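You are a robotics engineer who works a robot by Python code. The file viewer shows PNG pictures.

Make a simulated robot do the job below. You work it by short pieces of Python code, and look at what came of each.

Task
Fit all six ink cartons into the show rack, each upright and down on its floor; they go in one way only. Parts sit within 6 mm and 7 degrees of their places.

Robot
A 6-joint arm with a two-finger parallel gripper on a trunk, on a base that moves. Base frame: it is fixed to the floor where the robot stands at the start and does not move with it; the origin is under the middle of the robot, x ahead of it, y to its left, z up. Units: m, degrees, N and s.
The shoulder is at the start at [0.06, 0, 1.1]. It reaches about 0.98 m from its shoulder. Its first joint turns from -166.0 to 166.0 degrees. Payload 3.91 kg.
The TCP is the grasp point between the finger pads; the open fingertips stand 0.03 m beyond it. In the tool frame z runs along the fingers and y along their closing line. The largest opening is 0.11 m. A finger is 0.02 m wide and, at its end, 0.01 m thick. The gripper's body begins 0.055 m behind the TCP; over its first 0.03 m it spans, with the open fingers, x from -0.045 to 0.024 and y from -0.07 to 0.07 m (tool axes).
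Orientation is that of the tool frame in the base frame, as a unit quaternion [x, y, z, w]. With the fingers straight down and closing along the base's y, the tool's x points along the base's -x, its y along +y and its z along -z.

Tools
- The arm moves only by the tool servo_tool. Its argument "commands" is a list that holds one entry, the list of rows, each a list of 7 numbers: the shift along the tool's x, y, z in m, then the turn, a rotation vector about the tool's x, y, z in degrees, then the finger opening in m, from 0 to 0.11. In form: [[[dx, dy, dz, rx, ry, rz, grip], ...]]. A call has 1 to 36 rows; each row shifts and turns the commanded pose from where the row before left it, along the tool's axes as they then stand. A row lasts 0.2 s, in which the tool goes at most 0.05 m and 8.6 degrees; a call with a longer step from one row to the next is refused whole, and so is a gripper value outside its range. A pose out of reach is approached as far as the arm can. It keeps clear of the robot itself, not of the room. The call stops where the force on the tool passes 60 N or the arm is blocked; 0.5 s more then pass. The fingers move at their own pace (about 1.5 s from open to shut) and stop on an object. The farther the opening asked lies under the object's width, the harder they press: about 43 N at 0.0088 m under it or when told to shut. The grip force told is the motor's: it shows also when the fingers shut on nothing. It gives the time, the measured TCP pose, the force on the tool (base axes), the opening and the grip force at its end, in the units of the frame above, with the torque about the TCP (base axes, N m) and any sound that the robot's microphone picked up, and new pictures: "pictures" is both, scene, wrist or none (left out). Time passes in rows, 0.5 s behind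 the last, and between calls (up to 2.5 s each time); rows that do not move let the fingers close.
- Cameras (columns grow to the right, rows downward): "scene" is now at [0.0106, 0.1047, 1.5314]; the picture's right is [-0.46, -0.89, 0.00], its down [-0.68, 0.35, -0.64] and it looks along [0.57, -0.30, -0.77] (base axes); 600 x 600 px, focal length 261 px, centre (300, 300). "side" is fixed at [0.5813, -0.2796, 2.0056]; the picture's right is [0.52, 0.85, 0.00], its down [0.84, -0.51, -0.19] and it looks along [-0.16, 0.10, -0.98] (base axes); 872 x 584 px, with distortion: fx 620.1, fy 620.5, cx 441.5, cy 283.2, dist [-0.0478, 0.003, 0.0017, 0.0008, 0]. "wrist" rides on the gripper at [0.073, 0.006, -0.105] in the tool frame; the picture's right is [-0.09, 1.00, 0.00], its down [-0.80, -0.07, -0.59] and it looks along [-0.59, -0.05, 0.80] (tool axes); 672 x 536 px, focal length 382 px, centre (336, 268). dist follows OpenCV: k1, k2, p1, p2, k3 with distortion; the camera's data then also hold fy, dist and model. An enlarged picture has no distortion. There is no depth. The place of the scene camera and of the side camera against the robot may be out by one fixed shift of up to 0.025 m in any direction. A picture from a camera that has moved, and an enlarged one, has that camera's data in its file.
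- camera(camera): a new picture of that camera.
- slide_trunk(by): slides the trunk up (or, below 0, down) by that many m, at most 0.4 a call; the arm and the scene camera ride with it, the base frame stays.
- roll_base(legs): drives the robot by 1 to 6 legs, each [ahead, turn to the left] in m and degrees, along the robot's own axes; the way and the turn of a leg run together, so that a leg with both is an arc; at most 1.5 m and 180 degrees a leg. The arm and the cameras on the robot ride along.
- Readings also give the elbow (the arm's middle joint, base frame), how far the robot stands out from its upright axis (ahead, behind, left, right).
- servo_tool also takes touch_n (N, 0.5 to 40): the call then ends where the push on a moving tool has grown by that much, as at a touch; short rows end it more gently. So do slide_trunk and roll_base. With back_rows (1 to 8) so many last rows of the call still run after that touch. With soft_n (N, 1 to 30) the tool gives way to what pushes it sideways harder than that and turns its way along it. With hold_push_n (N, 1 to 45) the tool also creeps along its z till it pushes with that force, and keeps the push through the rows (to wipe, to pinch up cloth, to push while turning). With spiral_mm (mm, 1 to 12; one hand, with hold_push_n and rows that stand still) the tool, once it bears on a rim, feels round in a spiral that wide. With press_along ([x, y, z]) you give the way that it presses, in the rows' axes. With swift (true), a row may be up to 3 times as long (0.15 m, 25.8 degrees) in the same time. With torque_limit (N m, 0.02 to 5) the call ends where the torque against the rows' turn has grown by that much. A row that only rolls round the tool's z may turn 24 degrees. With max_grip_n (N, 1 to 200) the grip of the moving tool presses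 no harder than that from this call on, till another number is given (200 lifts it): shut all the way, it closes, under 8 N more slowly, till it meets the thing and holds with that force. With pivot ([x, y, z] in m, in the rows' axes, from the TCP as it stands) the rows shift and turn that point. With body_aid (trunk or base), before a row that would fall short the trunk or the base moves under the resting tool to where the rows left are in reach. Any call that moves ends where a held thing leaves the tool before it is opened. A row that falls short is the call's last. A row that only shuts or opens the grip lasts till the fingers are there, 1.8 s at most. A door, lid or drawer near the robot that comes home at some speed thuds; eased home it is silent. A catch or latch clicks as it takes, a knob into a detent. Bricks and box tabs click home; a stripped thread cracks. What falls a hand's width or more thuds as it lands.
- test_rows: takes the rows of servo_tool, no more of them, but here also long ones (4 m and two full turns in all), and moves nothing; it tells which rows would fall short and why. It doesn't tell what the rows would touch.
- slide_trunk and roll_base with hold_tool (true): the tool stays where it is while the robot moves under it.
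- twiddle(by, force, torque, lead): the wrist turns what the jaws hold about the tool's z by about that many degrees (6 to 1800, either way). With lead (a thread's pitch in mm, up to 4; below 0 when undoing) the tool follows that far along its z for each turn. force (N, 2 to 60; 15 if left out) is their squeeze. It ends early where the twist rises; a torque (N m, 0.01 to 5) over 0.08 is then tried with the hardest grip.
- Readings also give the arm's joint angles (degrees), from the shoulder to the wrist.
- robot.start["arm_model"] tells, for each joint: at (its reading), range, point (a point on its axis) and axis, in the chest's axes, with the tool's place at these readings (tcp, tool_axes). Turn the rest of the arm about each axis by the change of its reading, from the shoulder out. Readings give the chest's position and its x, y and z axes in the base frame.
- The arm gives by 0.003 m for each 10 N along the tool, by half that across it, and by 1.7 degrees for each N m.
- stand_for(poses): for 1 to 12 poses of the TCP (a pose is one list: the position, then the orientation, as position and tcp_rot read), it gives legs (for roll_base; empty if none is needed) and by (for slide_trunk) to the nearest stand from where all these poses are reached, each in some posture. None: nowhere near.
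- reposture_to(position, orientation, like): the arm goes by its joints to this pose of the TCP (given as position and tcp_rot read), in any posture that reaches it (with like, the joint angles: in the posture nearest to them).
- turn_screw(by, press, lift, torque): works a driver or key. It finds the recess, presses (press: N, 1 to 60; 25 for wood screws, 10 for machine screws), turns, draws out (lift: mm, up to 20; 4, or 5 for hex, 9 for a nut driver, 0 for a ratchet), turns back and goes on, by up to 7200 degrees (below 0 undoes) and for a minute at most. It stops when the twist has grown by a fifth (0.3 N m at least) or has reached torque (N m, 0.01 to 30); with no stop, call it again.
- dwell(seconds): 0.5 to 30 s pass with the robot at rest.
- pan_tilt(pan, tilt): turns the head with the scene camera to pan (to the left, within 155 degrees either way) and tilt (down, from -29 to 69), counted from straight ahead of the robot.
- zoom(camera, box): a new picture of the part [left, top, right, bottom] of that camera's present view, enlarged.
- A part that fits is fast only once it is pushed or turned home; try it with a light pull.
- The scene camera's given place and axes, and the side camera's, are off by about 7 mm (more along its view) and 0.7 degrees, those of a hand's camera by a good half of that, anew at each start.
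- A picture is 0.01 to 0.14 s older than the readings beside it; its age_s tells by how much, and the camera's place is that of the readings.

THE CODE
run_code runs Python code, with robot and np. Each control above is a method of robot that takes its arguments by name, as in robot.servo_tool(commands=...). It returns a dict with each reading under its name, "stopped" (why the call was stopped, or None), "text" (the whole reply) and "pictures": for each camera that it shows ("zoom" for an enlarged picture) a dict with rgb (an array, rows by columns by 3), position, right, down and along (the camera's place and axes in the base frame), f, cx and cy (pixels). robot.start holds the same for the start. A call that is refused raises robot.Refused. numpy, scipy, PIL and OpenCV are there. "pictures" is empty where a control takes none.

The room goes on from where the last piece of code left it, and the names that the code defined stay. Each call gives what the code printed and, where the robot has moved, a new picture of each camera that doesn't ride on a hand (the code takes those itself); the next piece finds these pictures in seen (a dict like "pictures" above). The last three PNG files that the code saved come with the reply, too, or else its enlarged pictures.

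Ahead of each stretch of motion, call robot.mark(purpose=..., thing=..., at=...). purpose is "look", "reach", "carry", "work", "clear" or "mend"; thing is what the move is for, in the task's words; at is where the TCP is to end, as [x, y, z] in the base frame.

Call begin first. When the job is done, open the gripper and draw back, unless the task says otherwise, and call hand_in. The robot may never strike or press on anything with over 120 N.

Request:
begin()

```text
The code runs in /workdir/runs/start0.
time: 0.0
position: [0.2192, -0.3515, 1.1941]
tcp_rot: [0.001, 1.0, 0.0, 0.0]
ft_force: [0.1, -0.8, 0.5]
ft_torque: [0.02, -0.01, -0.02]
grip_width: 0.1097
gripper_force: 0.2
joint angles: [65.6, -1.3, 0.0, 112.9, 0.0, 68.4, -65.6]
elbow: [0.0717, -0.0284, 1.5009]
trunk travel left (down, up): [-0.525, 0.085]
robot x, y, heading: [-0.0002, 0.0035, 0.0]
stands out: [0.271, 0.26, 0.263, 0.422]
chest position: [-0.0006, 0.0002, 1.1001]
chest axes: [[1.0, 0.0001, 0.0], [-0.0001, 1.0, 0.0], [0.0, 0.0, 1.0]]
head pan, tilt: [-27.5, 50.1]
at 0 s; pictures: scene, side
```

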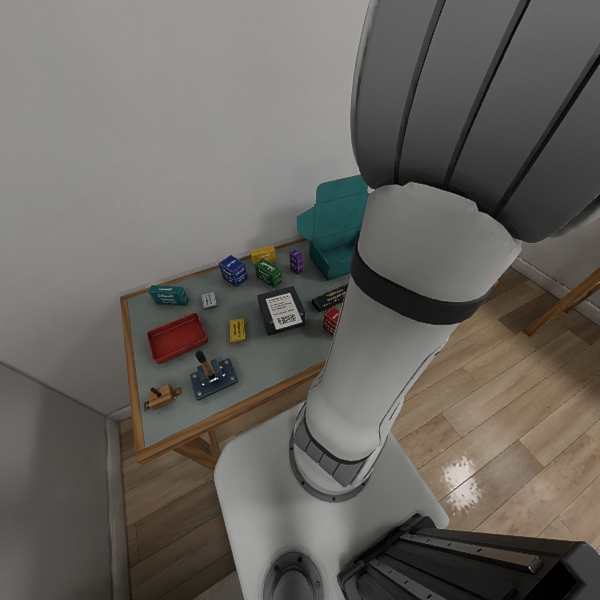

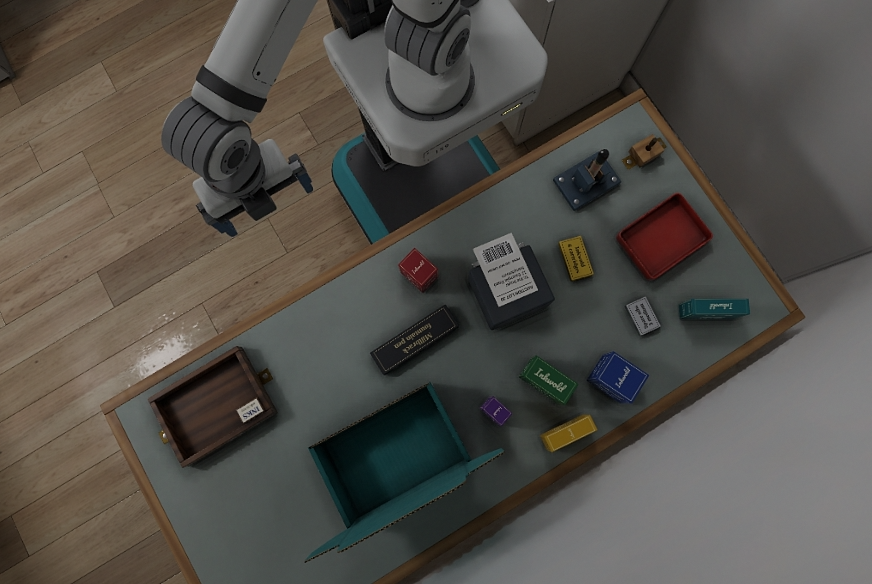

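```python
from PIL import Image
import cv2
print(robot.start.keys())
print(robot.start['arm_model'])
for k,v in robot.start['pictures'].items():
    print(k,{a:b for a,b in v.items() if a!='rgb'})
def z(cam,box,name):
    r=robot.zoom(camera=cam,box=box)
    p=r['pictures']['zoom']
    Image.fromarray(p['rgb']).save(name)
    return p
za=z('side',[130,325,300,485],'a.png')
zb=z('side',[460,320,680,480],'b.png')
zc=z('side',[290,360,520,575],'c.png')
print(za['rgb'].shape,{a:b for a,b in za.items() if a!='rgb'})
```

```text
dict_keys(['stopped', 'text', 'time', 'position', 'tcp_rot', 'ft_force', 'ft_torque', 'grip_width', 'gripper_force', 'joint angles', 'elbow', 'trunk travel left (down, up)', 'robot x, y, heading', 'stands out', 'chest position', 'chest axes', 'head pan, tilt', 'pictures', 'arm_model'])
{'at': [65.61, -1.31, 0.0, 112.94, -0.01, 68.37, -65.61], 'range': [[-164.0, 164.0], [-84.0, 118.0], [0.0, 0.0], [2.0, 147.0], [-164.0, 164.0], [-115.0, 115.0], [-172.0, 172.0]], 'point': [[0.06, 0.0, -0.1598], [0.06, 0.0, 0.0002], [0.0589, 0.0025, 0.1201], [0.0718, -0.0261, 0.4009], [0.123, -0.139, 0.3924], [0.2196, -0.352, 0.2996], [0.2196, -0.352, 0.2296]], 'axis': [[0.0, 0.0, -1.0], [0.9107, 0.413, 0.0], [0.0, 0.0, 0.0], [0.9107, 0.413, 0.0], [0.3839, -0.8466, -0.3687], [0.9107, 0.413, -0.0001], [-0.0001, -0.0001, -1.0]], 'slides': [False, False, False, False, False, False, False], 'tcp': [0.2196, -0.352, 0.0946], 'tool_axes': [[-1.0, -0.0001, 0.0001], [-0.0001, 1.0, -0.0001], [-0.0001, -0.0001, -1.0]]}
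scene {'position': array([0.0106, 0.1047, 1.5314]), 'right': array([-0.4614, -0.8872,  0.    ]), 'down': array([-0.6808,  0.354 , -0.6412]), 'along': array([ 0.5689, -0.2958, -0.7674]), 'f': 261.2, 'cx': 300.0, 'cy': 300.0, 'age_s': 0.033}
wrist {'position': array([ 0.1457, -0.3463,  1.2983]), 'right': array([0.0882, 0.9961, 0.    ]), 'down': array([ 0.8008, -0.0709,  0.5947]), 'along': array([ 0.5924, -0.0524, -0.8039]), 'f': 382.2, 'cx': 336.0, 'cy': 268.0, 'age_s': 0.026}
side {'position': array([ 0.5813, -0.2796,  2.0056]), 'right': array([0.5202, 0.8541, 0.    ]), 'down': array([ 0.8392, -0.5111, -0.1858]), 'along': array([-0.1587,  0.0966, -0.9826]), 'f': 620.1, 'cx': 441.5, 'cy': 283.2, 'fy': 620.5, 'dist': array([-0.0478,  0.003 ,  0.0017,  0.0008,  0.    ]), 'model': 'radial', 'age_s': 0.089}
(583, 872, 3) {'position': array([ 0.5813, -0.2796,  2.0056]), 'right': array([0.5202, 0.8541, 0.    ]), 'down': array([ 0.8392, -0.5111, -0.1858]), 'along': array([-0.1587,  0.0966, -0.9826]), 'f': 2220.8, 'cx': 1257.8, 'cy': -149.9, 'age_s': 0.089}
at 0 s; pictures: a.png, b.png, c.png
```

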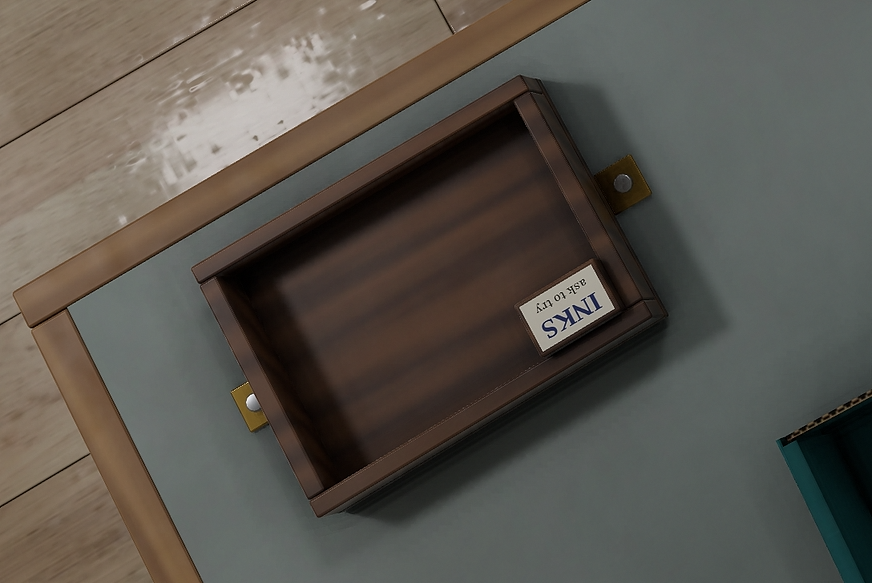

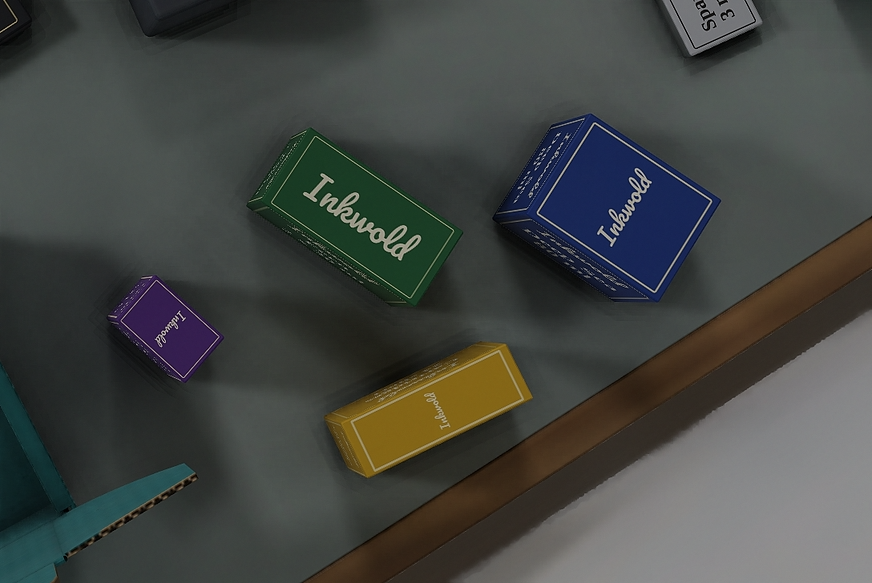

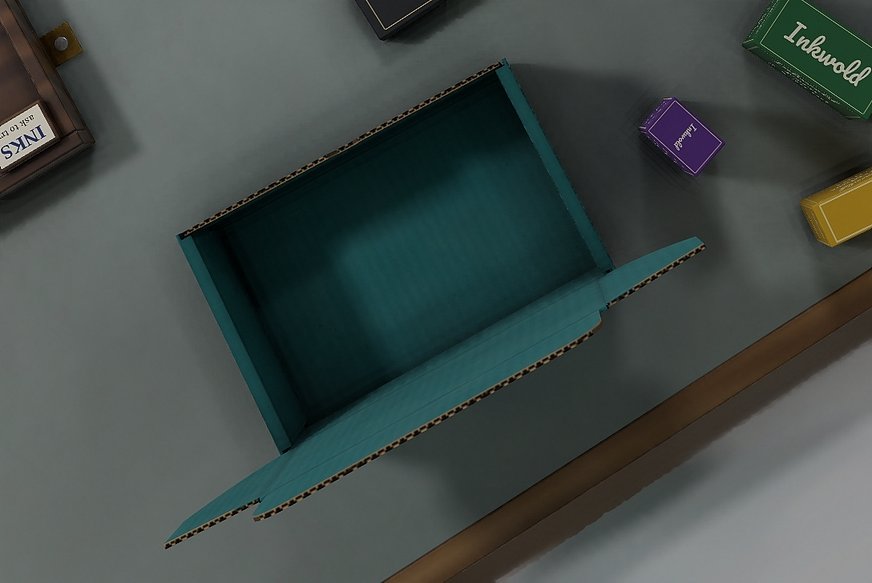

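```python
zd=z('side',[380,220,610,370],'a.png')
ze=z('side',[610,250,770,357],'b.png')
zf=z('scene',[140,230,350,350],'c.png')
```

```text
at 0 s; pictures: a.png, b.png, c.png
```

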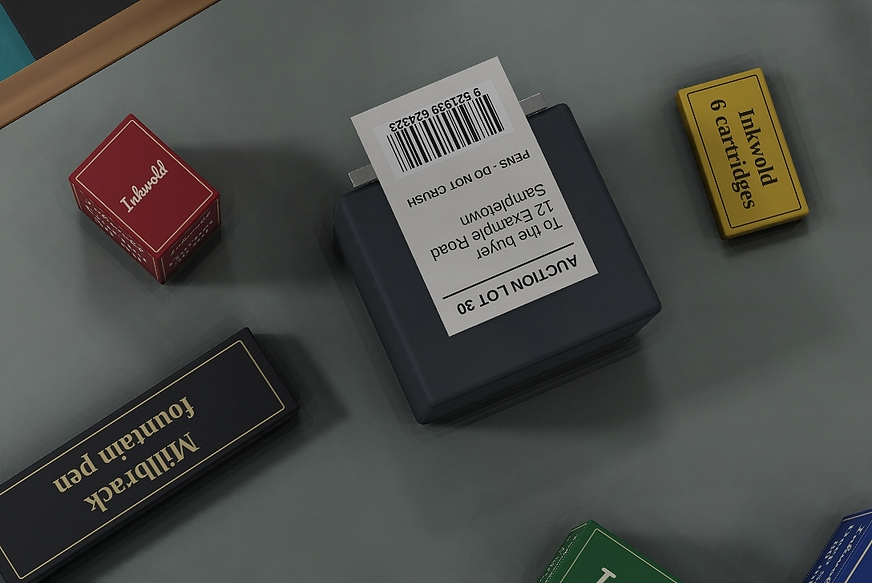

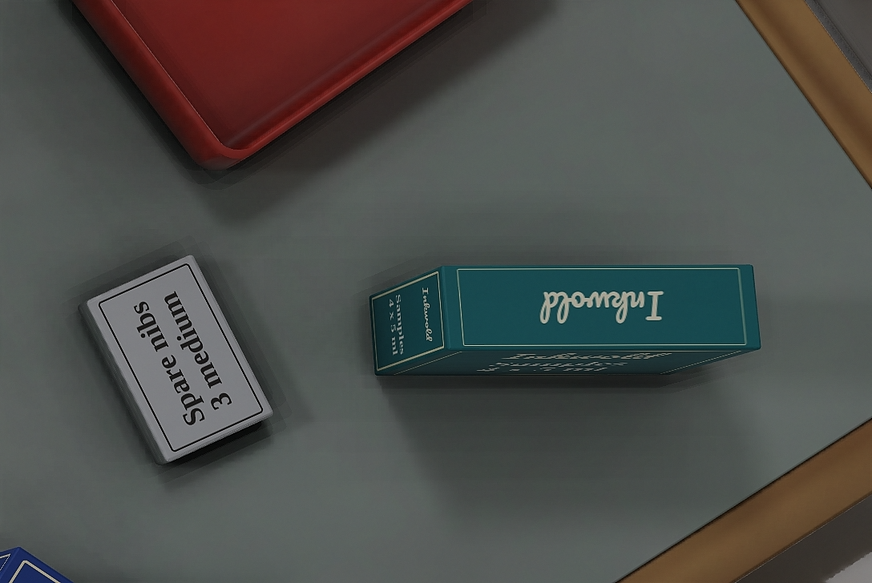

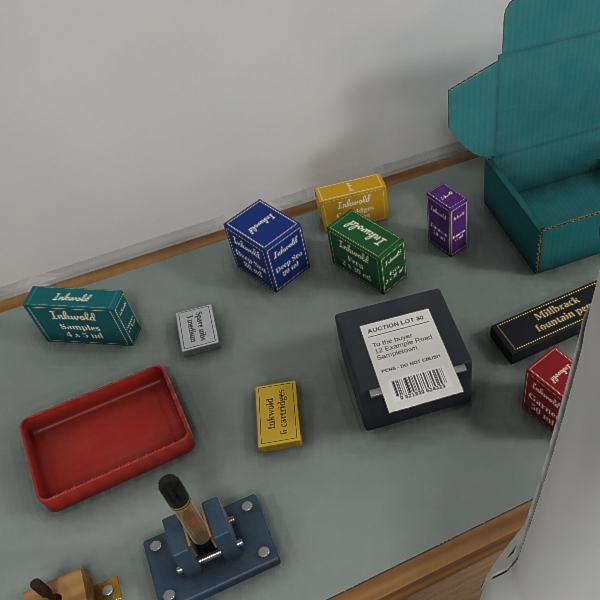

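```python
r=robot.camera(camera='wrist'); W0=r['pictures']['wrist']
Image.fromarray(W0['rgb']).save('a.png')
print({a:b for a,b in W0.items() if a!='rgb'})
```

```text
{'position': array([ 0.1457, -0.3463,  1.2983]), 'right': array([0.0882, 0.9961, 0.    ]), 'down': array([ 0.8008, -0.0709,  0.5947]), 'along': array([ 0.5924, -0.0524, -0.8039]), 'f': 382.2, 'cx': 336.0, 'cy': 268.0, 'age_s': 0.026}
at 0 s; pictures: a.png
```

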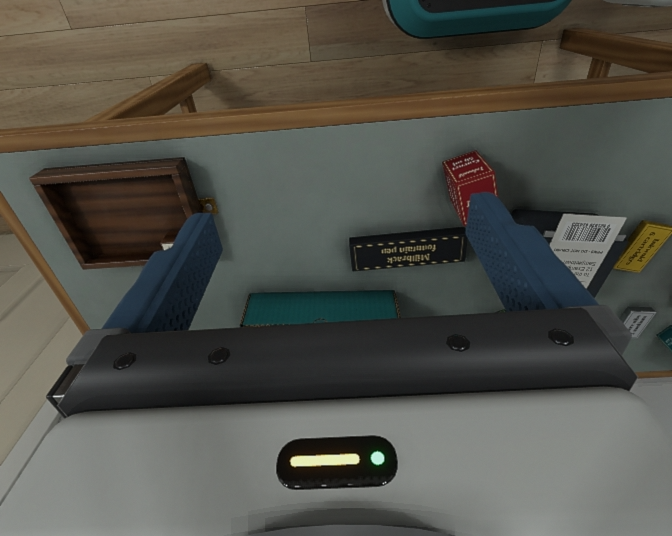

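```python
def ray(p,u,v):
    x=(u-p['cx'])/p['f']; y=(v-p['cy'])/p.get('fy',p['f'])
    if 'dist' in p and p['dist'] is not None:
        K=np.array([[p['f'],0,p['cx']],[0,p.get('fy',p['f']),p['cy']],[0,0,1]])
        x,y=cv2.undistortPoints(np.array([[[u,v]]],float),K,np.array(p['dist']))[0,0]
    d=np.array(p['along'])+x*np.array(p['right'])+y*np.array(p['down'])
    return np.array(p['position']),d/np.linalg.norm(d)
def onz(p,u,v,zz):
    o,d=ray(p,u,v); return o+d*(zz-o[2])/d[2]
def proj(p,X):
    X=np.array(X,float); d=X-np.array(p['position'])
    zc=d@np.array(p['along']); x=d@np.array(p['right'])/zc; y=d@np.array(p['down'])/zc
    if 'dist' in p:
        k1,k2,p1,p2,k3=p['dist']; r2=x*x+y*y; s=1+k1*r2+k2*r2**2+k3*r2**3
        x,y=x*s+2*p1*x*y+p2*(r2+2*x*x), y*s+p1*(r2+2*y*y)+2*p2*x*y
    return np.stack([p['cx']+p['f']*x,p['cy']+p.get('fy',p['f'])*y],-1)
def tri(*obs):
    A=np.zeros((3,3));b=np.zeros(3);rs=[]
    for p,u,v in obs:
        o,d=ray(p,u,v);M=np.eye(3)-np.outer(d,d);A+=M;b+=M@o;rs.append((o,M))
    X=np.linalg.solve(A,b)
    return X,[round(float(np.linalg.norm(M@(X-o))),4) for o,M in rs]
np.set_printoptions(precision=4,suppress=True)
def zb_(cam,box,name,g=1.0):
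    r=robot.zoom(camera=cam,box=box); p=r['pictures']['zoom']
    im=(255*(p['rgb']/255.)**g).astype(np.uint8)
    Image.fromarray(im).save(name); return p
RS=zb_('side',[125,342,305,472],'a.png',0.65)
RW=zb_('wrist',[20,130,230,298],'b.png',0.65)
RedW=zb_('wrist',[410,135,530,231],'c.png',0.8)
```

```text
at 0 s; pictures: a.png, b.png, c.png
```

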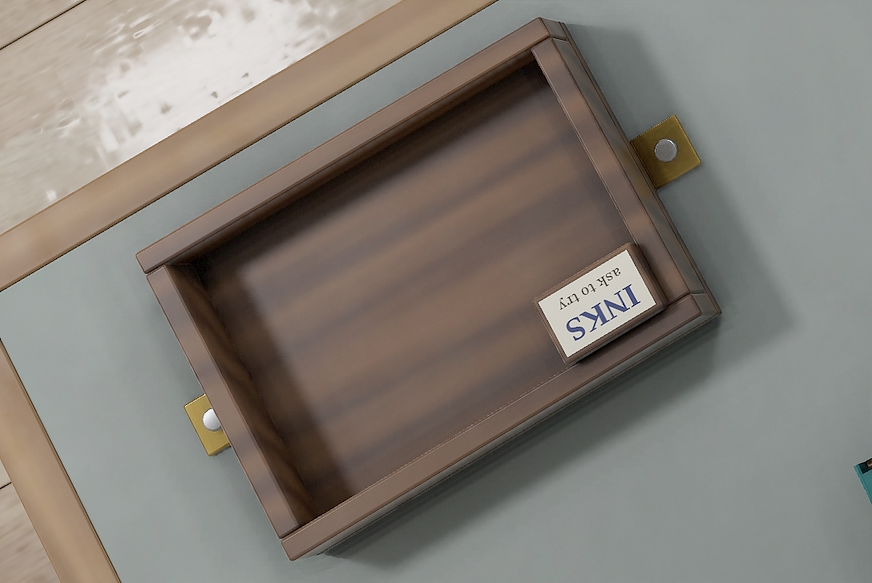

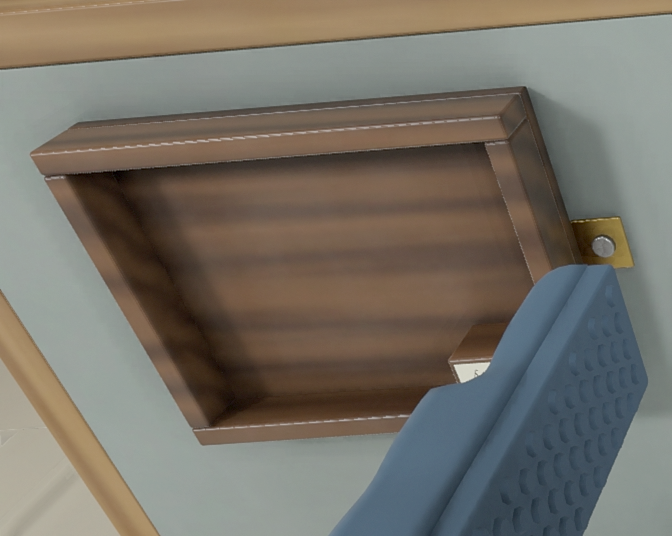

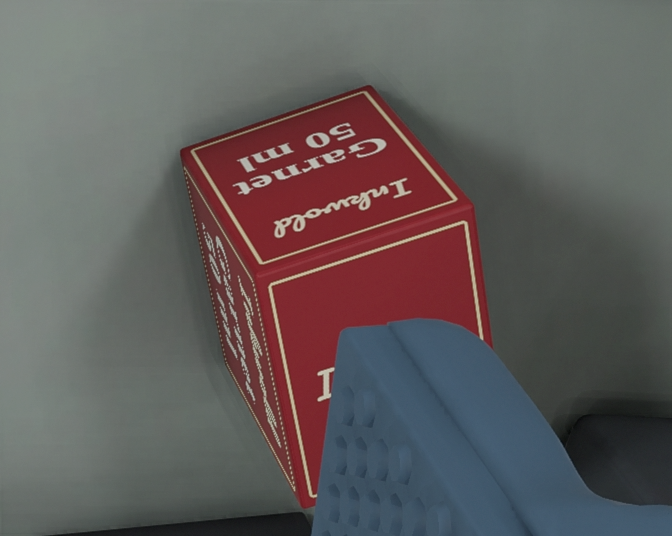

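```python
print('c00',tri((RS,137,255),(RW,31,154)))
print('c01',tri((RS,540,17),(RW,500,117)))
print('c10',tri((RS,290,561),(RW,202,445)))
print('in00',tri((RS,163,266),(RW,65,176)))
print('in01',tri((RS,531,48),(RW,485,144)))
print('in10',tri((RS,300,526),(RW,211,428)))
print('screw',tri((RS,665,150),(RW,603,245)))
print('tab',tri((RS,676,115),(RW,621,217)),tri((RS,701,163),(RW,634,266)))
print('bot01',tri((RS,565,24),(RW,525,87)))
print('block',tri((RS,533,299),(RW,449,361)))
RedS=zb_('side',[370,237,467,302],'a.png',0.8)
RedC=zb_('scene',[300,295,360,355],'b.png',0.8)
```

```text
c00 (array([ 0.3007, -0.7395,  0.8569]), [0.0026, 0.0026])
c01 (array([ 0.3007, -0.5507,  0.8635]), [0.0011, 0.0011])
c10 (array([ 0.4419, -0.7417,  0.8556]), [0.0019, 0.0019])
in00 (array([ 0.3105, -0.7321,  0.8568]), [0.0029, 0.0029])
in01 (array([ 0.3103, -0.5598,  0.8639]), [0.0012, 0.0012])
in10 (array([ 0.4319, -0.7314,  0.8574]), [0.0018, 0.0018])
screw (array([ 0.3706, -0.5396,  0.8331]), [0.0004, 0.0004])
tab (array([ 0.3595, -0.5292,  0.8309]), [0.0003, 0.0003]) (array([ 0.3829, -0.53  ,  0.8306]), [0.0002, 0.0002])
bot01 (array([ 0.3009, -0.551 ,  0.8321]), [0.0006, 0.0006])
block (array([ 0.4019, -0.6066,  0.8661]), [0.001, 0.001])
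at 0 s; pictures: a.png, b.png
```

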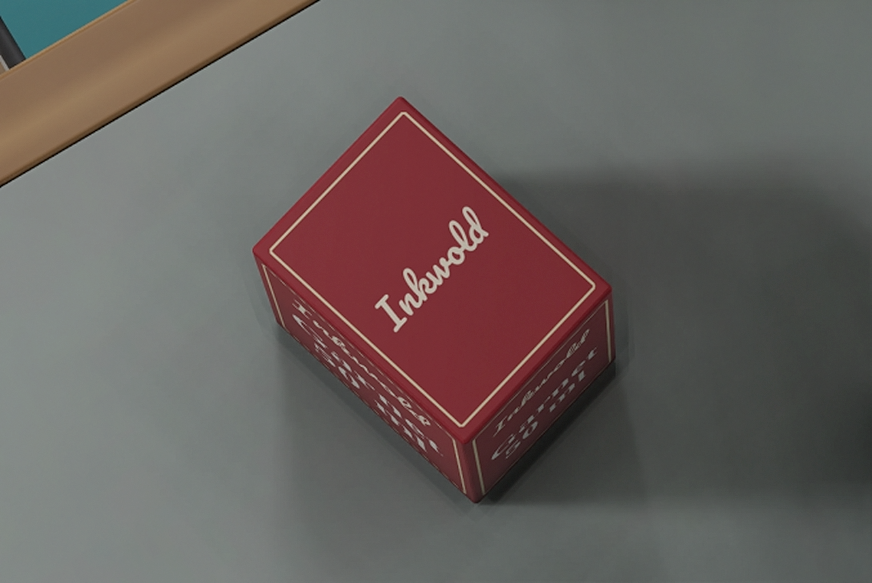

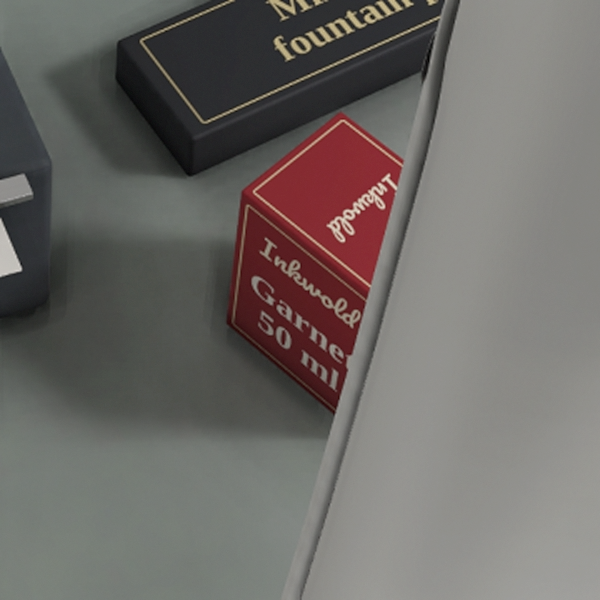

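```python
GS=zb_('side',[500,345,597,410],'a.png',0.65)
BS=zb_('side',[570,345,667,410],'b.png',0.65)
YS=zb_('side',[520,400,617,465],'c.png',0.65)
```

```text
at 0 s; pictures: a.png, b.png, c.png
```

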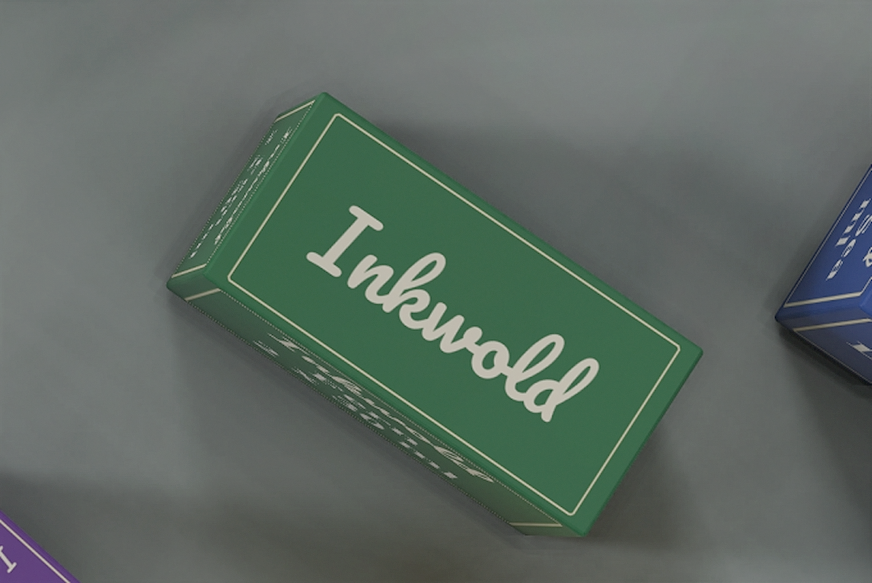

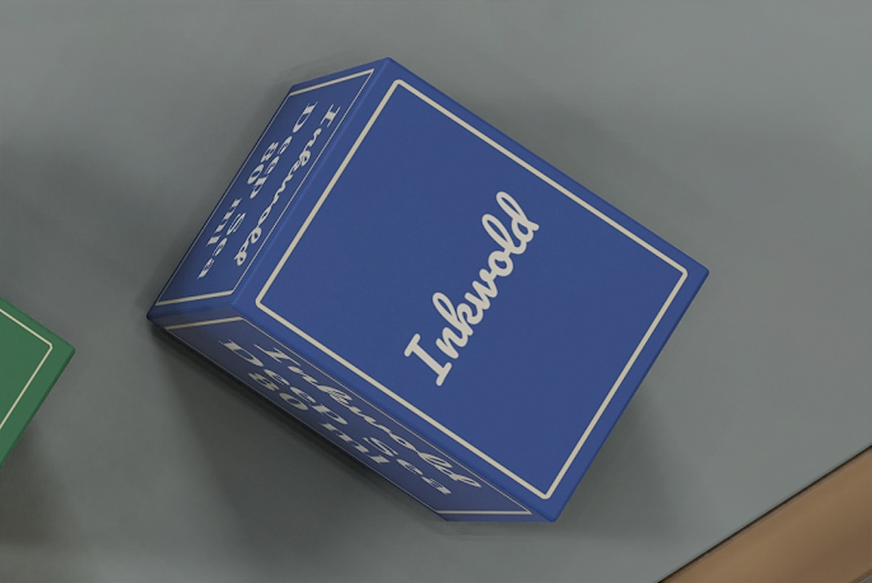

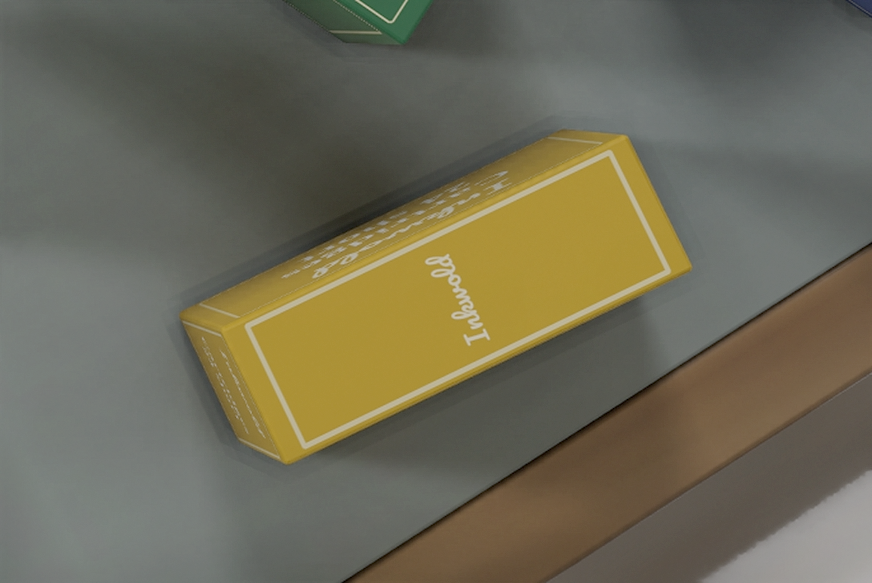

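```python
PS=zb_('side',[450,380,547,445],'a.png',0.65)
TS=zb_('side',[666,277,763,342],'b.png',0.65)
HS=zb_('side',[175,135,335,242],'c.png',0.65)
```

```text
at 0 s; pictures: a.png, b.png, c.png
```

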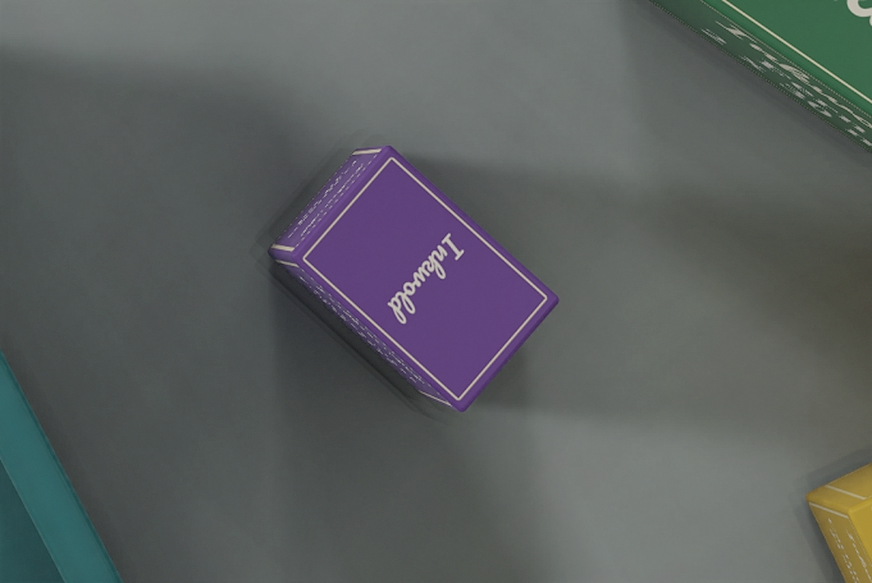

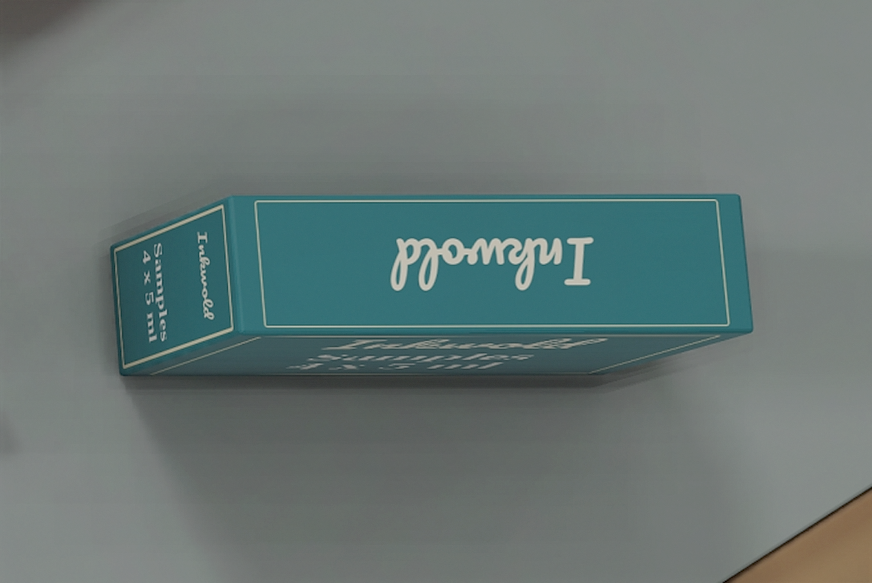

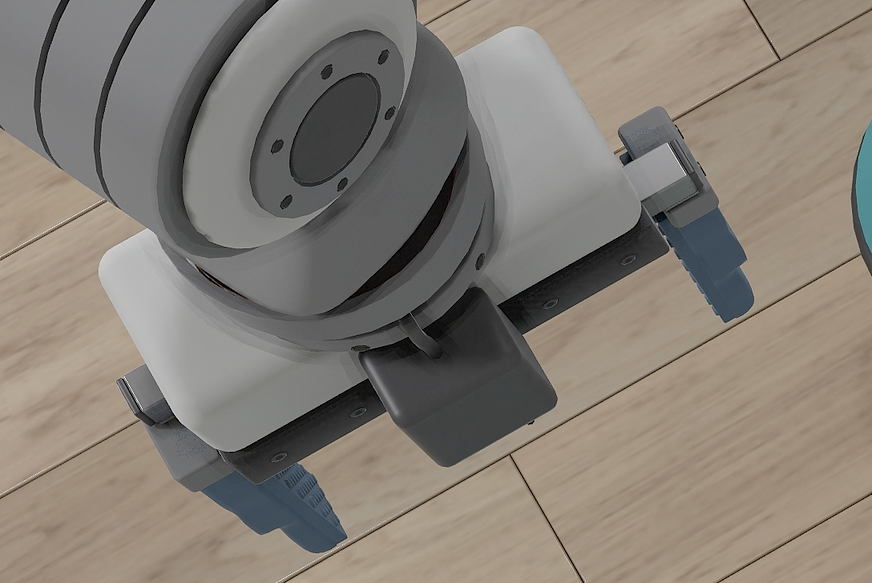

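```python
BC=zb_('scene',[210,235,290,295],'a.png',0.75)
PC=zb_('scene',[250,235,315,295],'b.png',0.75)
TC=zb_('scene',[140,265,200,325],'c.png',0.75)
```

```text
at 0 s; pictures: a.png, b.png, c.png
```

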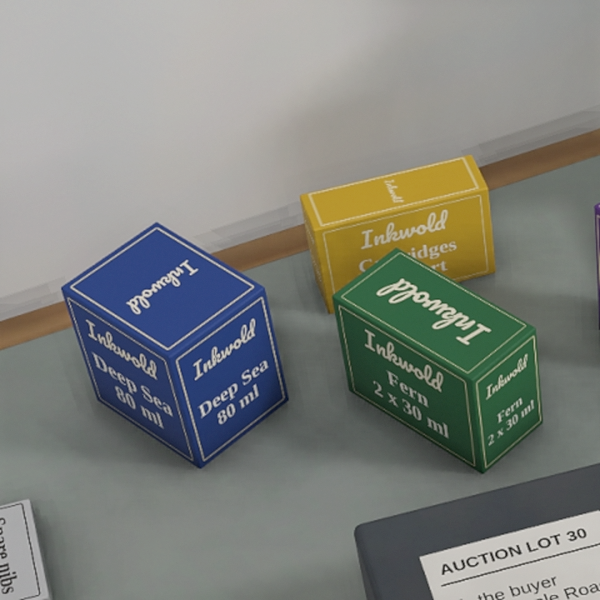

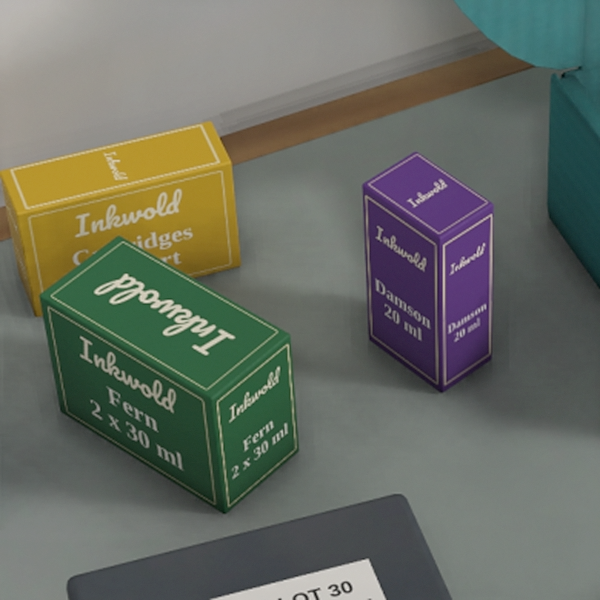

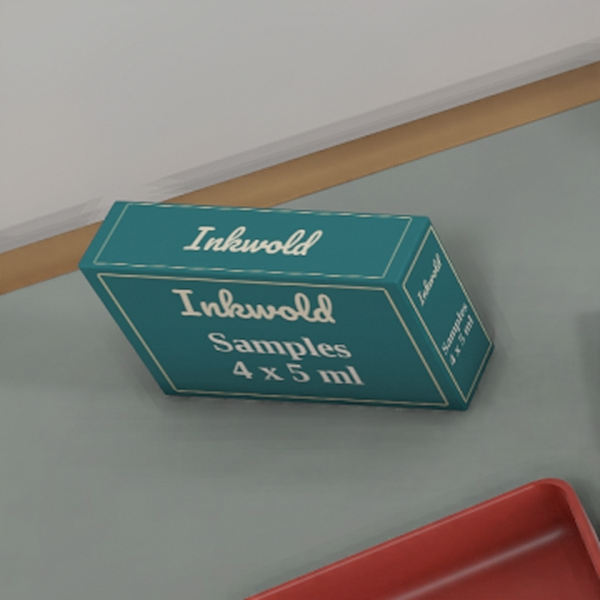

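```python
from scipy.optimize import least_squares
from scipy.spatial.transform import Rotation as Rot
OBS={
'red':[(RedS,'side',[(401,95),(613,288),(467,441),(251,249)],[(478,504),(615,367),(279,327)]),
       (RedW,'wrist',[(257,272),(473,203),(303,508)],[(180,151),(371,84),(225,366)]),
       (RedC,'scene',[(241,193),(341,111)],[(226,322)])],
'green':[(GS,'side',[(325,91),(704,350),(583,538),(204,277)],[(166,287),(277,117),(523,534)]),
       (BC,'scene',[(333,296),(398,248),(536,328),(471,377)],[(350,390),(482,474),(543,421)]),
       (PC,'scene',[(40,297),(121,235),(291,334),(211,395)],[(61,411),(225,514),(299,449)])],
'blue':[(BS,'side',[(389,56),(710,271),(555,522),(234,305)],[(146,317),(291,86),(445,520)]),
       (BC,'scene',[(61,288),(157,222),(265,288),(170,356)],[(98,398),(200,469),(289,399)])],
'yellow':[(YS,'side',[(627,134),(693,268),(287,465),(223,327)],[(180,315),(560,129),(240,443)]),
       (BC,'scene',[(301,194),(472,154),(489,187),(316,231)],[(495,273),(328,313)]),
       (PC,'scene',[(1,170),(212,121),(232,163),(18,215)],[(241,266),(35,316)])],
'purple':[(PS,'side',[(389,145),(560,299),(463,413),(294,259)],[(268,251),(355,149)]),
       (PC,'scene',[(362,185),(416,151),(494,204),(440,239)],[(369,339),(443,393),(492,357)])],
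'teal':[(TS,'side',[(232,195),(740,194),(753,333),(241,335)],[(111,246),(119,376)]),
       (TC,'scene',[(116,200),(430,217),(399,285),(79,267)],[(165,394),(466,411),(496,347)])],
'rack':[(RS,'side',[(137,255),(540,17),(701,313),(290,561)],[(565,24),(720,313)]),
       (RW,'wrist',[(31,154),(500,117),(202,445)],[(525,87),(78,123)])],
}
def corners(b,zt):
    cx,cy,yaw,L,W,H=b; c,s=np.cos(yaw),np.sin(yaw)
    P=np.array([[1,1],[-1,1],[-1,-1],[1,-1]])*[L/2,W/2]
    xy=P@np.array([[c,s],[-s,c]])+[cx,cy]
    return np.c_[xy,np.full(4,zt+H)],np.c_[xy,np.full(4,zt)]
init={}
for n,o in OBS.items():
    H=0.035 if n=='rack' else 0.065
    P=np.array([onz(o[0][0],u,v,0.83+H) for u,v in o[0][2]])
    e1=P[1]-P[0];e2=P[2]-P[1]
    if np.linalg.norm(e1)<np.linalg.norm(e2): e1,e2=e2,e1
    init[n]=[*P.mean(0)[:2],np.arctan2(e1[1],e1[0]),np.linalg.norm(e1),np.linalg.norm(e2),H]
def corr(p,c):
    R=Rot.from_rotvec(c[3:]).as_matrix(); q=dict(p)
    q['position']=np.array(p['position'])+c[:3]
    for k in('right','down','along'): q[k]=R@np.array(p[k])
    return q
# correspondences by cyclic pattern match (translation-free)
import itertools
ASG=[]
for n,o in OBS.items():
    T,B=corners(init[n],0.83)
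    for p,cam,top,bot in o:
        pt=proj(p,T);pb=proj(p,B);best=None
        for a in itertools.permutations(range(4),len(top)):
            for b in itertools.permutations(range(4),len(bot)):
                d=np.r_[pt[list(a)],pb[list(b)]]-np.array(top+bot)
                e=((d-d.mean(0))**2).sum()+0.02*(d**2).sum()
                if best is None or e<best[0]: best=(e,a,b)
        ASG.append((n,p,cam,np.array(top+bot,float),best[1],best[2]))
names=list(OBS);cams=['side','scene','wrist']
def unpack(x):
    return {c:x[6*i:6*i+6] for i,c in enumerate(cams)},x[18],{n:x[19+6*i:25+6*i] for i,n in enumerate(names)}
def res(x):
    C,zt,Bx=unpack(x);r=[]
    for n,p,cam,uv,a,b in ASG:
        T,B=corners(Bx[n],zt)
        r.append(((proj(corr(p,C[cam]),np.r_[T[list(a)],B[list(b)]])-uv)/2).ravel())
    r+= [C['side'][:3]/0.015,C['side'][3:]/0.008,C['scene'][:3]/0.015,C['scene'][3:]/0.008,C['wrist'][:3]/0.003,C['wrist'][3:]/0.005,(C['side'][:3]-C['scene'][:3])/0.008]
    return np.concatenate(r)
x0=np.r_[np.zeros(18),0.83,np.concatenate([init[n] for n in names])]
s=least_squares(res,x0,x_scale=0.01,loss='soft_l1')
C,zt,Bx=unpack(s.x)
print(np.sqrt(np.mean(s.fun**2)),np.abs(s.fun).max(),zt)
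for c in cams:print(c,C[c][:3],np.degrees(C[c][3:]))
for n in names:print(n,Bx[n][:2],round(np.degrees(Bx[n][2]),1),Bx[n][3:]*1000)
```

```text
0.6394899301643642 4.798946095173392 0.8234228902728363
side [ 0.0042 -0.0055 -0.0221] [ 0.0113  0.1605 -0.2001]
scene [-0.001   0.0009 -0.0173] [ 0.2314  0.4075 -0.091 ]
wrist [-0.0001  0.0002  0.001 ] [0.0364 0.1819 0.1707]
red [ 0.3592 -0.1972] 15.6 [58.356  43.1553 69.5101]
green [ 0.6524 -0.1037] 23.7 [88.0425 43.5755 62.8254]
blue [0.7137 0.0042] 23.9 [73.3299 58.3425 74.0812]
yellow [ 0.7485 -0.1226] -96.8 [88.6019 28.287  55.6016]
purple [ 0.6477 -0.2128] 16.7 [43.2159 28.2148 81.7471]
teal [0.7049 0.2297] 58.5 [104.0408  28.5863  65.3753]
rack [ 0.3731 -0.6465] 89.7 [185.7011 140.2946  30.3341]
at 0 s; pictures: none, as the robot has not moved
```

```python
RSc=corr(RS,C['side']);RWc=corr(RW,C['wrist'])
zr=zt+Bx['rack'][5]
for uv in [(163,266),(531,48),(300,526),(669,304)]: print(onz(RSc,*uv,zr))
print('blk',tri((RSc,533,299),(RWc,449,361)))
zbk=tri((RSc,533,299),(RWc,449,361))[0][2]
for uv in [(533,299),(629,243),(663,309),(566,365)]: print(onz(RSc,*uv,zbk))
print('floor corner', tri((RSc,322,515),(RWc,236,397)))
P={'red':(4,3),'green':(6,3),'blue':(5,4),'yellow':(6,2),'purple':(3,2),'teal':(7,2)}
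def solve(G,left,pl,out):
    e=np.argwhere(G==0)
    if len(e)==0: out.append(dict(pl));return
    i,j=e[0]
    for n in left:
        for a,b in {P[n],P[n][::-1]}:
            if i+a<=G.shape[0] and j+b<=G.shape[1] and not G[i:i+a,j:j+b].any():
                G[i:i+a,j:j+b]=1;pl[n]=(int(i),int(j),a,b)
                solve(G,[m for m in left if m!=n],pl,out)
                G[i:i+a,j:j+b]=0;del pl[n]
G=np.zeros((8,11),int);G[6:,8:]=1;out=[];solve(G,list(P),{},out)
for o in out:
    print(o);M=np.full((8,11),'#')
    for n,(i,j,a,b) in o.items():M[i:i+a,j:j+b]=n[0]
    print('\n'.join(''.join(r) for r in M))
K1=zb_('side',[215,375,295,440],'a.png',0.55)
K2=zb_('side',[145,385,225,470],'b.png',0.55)
```

```text
[ 0.3124 -0.7317  0.8538]
[ 0.3125 -0.5625  0.8538]
[ 0.4328 -0.7307  0.8538]
[ 0.4335 -0.5634  0.8538]
blk (array([ 0.4041, -0.6072,  0.8615]), [0.0001, 0.0001])
[ 0.4041 -0.6073  0.8615]
[ 0.4047 -0.5637  0.8615]
[ 0.435  -0.5645  0.8615]
[ 0.434  -0.6082  0.8615]
floor corner (array([ 0.431 , -0.7287,  0.8339]), [0.0002, 0.0002])
{'blue': (0, 0, 5, 4), 'teal': (0, 4, 2, 7), 'purple': (2, 4, 3, 2), 'yellow': (2, 6, 6, 2), 'red': (2, 8, 4, 3), 'green': (5, 0, 3, 6)}
bbbbttttttt
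bbbbttttttt
bbbbppyyrrr
bbbbppyyrrr
bbbbppyyrrr
ggggggyyrrr
ggggggyy###
ggggggyy###
at 0 s; pictures: a.png, b.png
```

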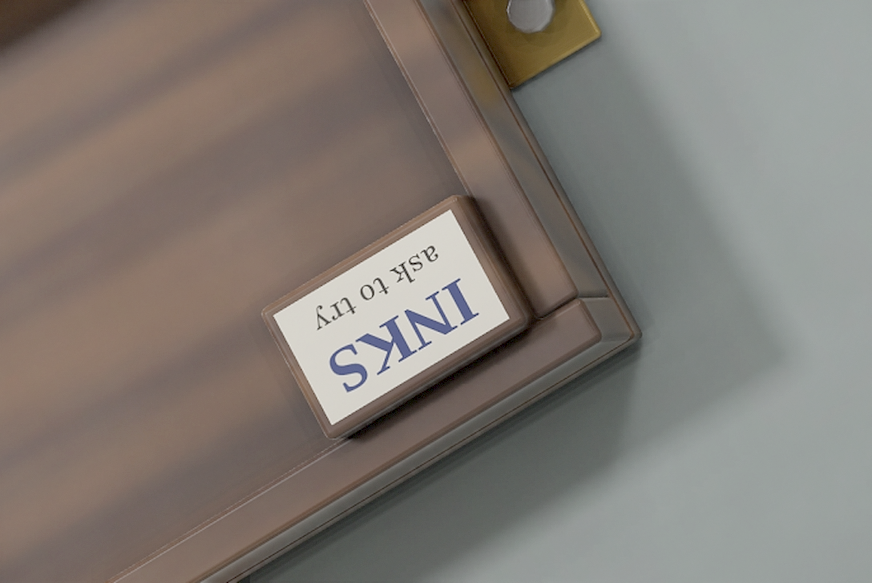

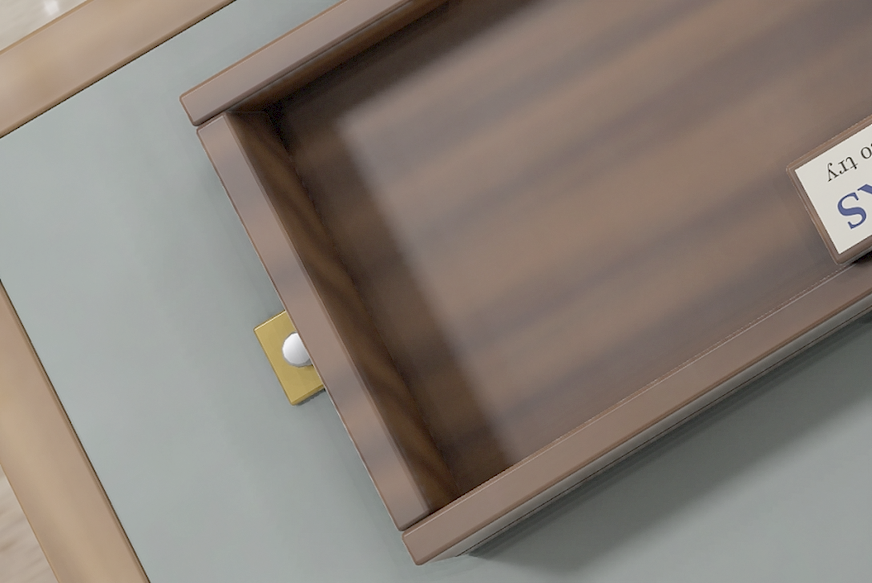

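```python
def Rdown(yaw):  # yaw deg: 0 = start orientation (closing along base y, tool x = -x)
    return Rot.from_euler('z',yaw,degrees=True)*Rot.from_quat([0,1,0,0])
def pose(p,yaw): return list(map(float,p))+list(map(float,Rdown(yaw).as_quat()))
ps=[pose([0.411,-0.685,0.90],-90),pose([0.411,-0.685,1.0],-90),pose([0.355,-0.70,0.91],0),pose([0.705,0.23,0.9],58),pose([0.7485,-0.1226,0.89],-97)]
print(robot.stand_for(poses=ps)['text'])
B1=zb_('side',[290,0,620,260],'a.png',0.6)
B2=zb_('wrist',[330,0,672,200],'b.png',0.6)
B3=zb_('scene',[100,330,400,600],'c.png',0.7)
S0=corr(robot.start['pictures']['side'],C['side'])
for uv in [(101,405),(640,89),(805,316),(366,583)]: print(onz(S0,*uv,zt))
```

```text
legs: [[0.0, -36.9], [0.375, 0.0], [0.0, 51.9]]
by: -0.3
[ 0.2588 -0.8329  0.8234]
[0.2625 0.3881 0.8234]
[0.8129 0.3894 0.8234]
[ 0.7828 -0.5643  0.8234]
at 0 s; pictures: scene, side, a.png, b.png, c.png
```

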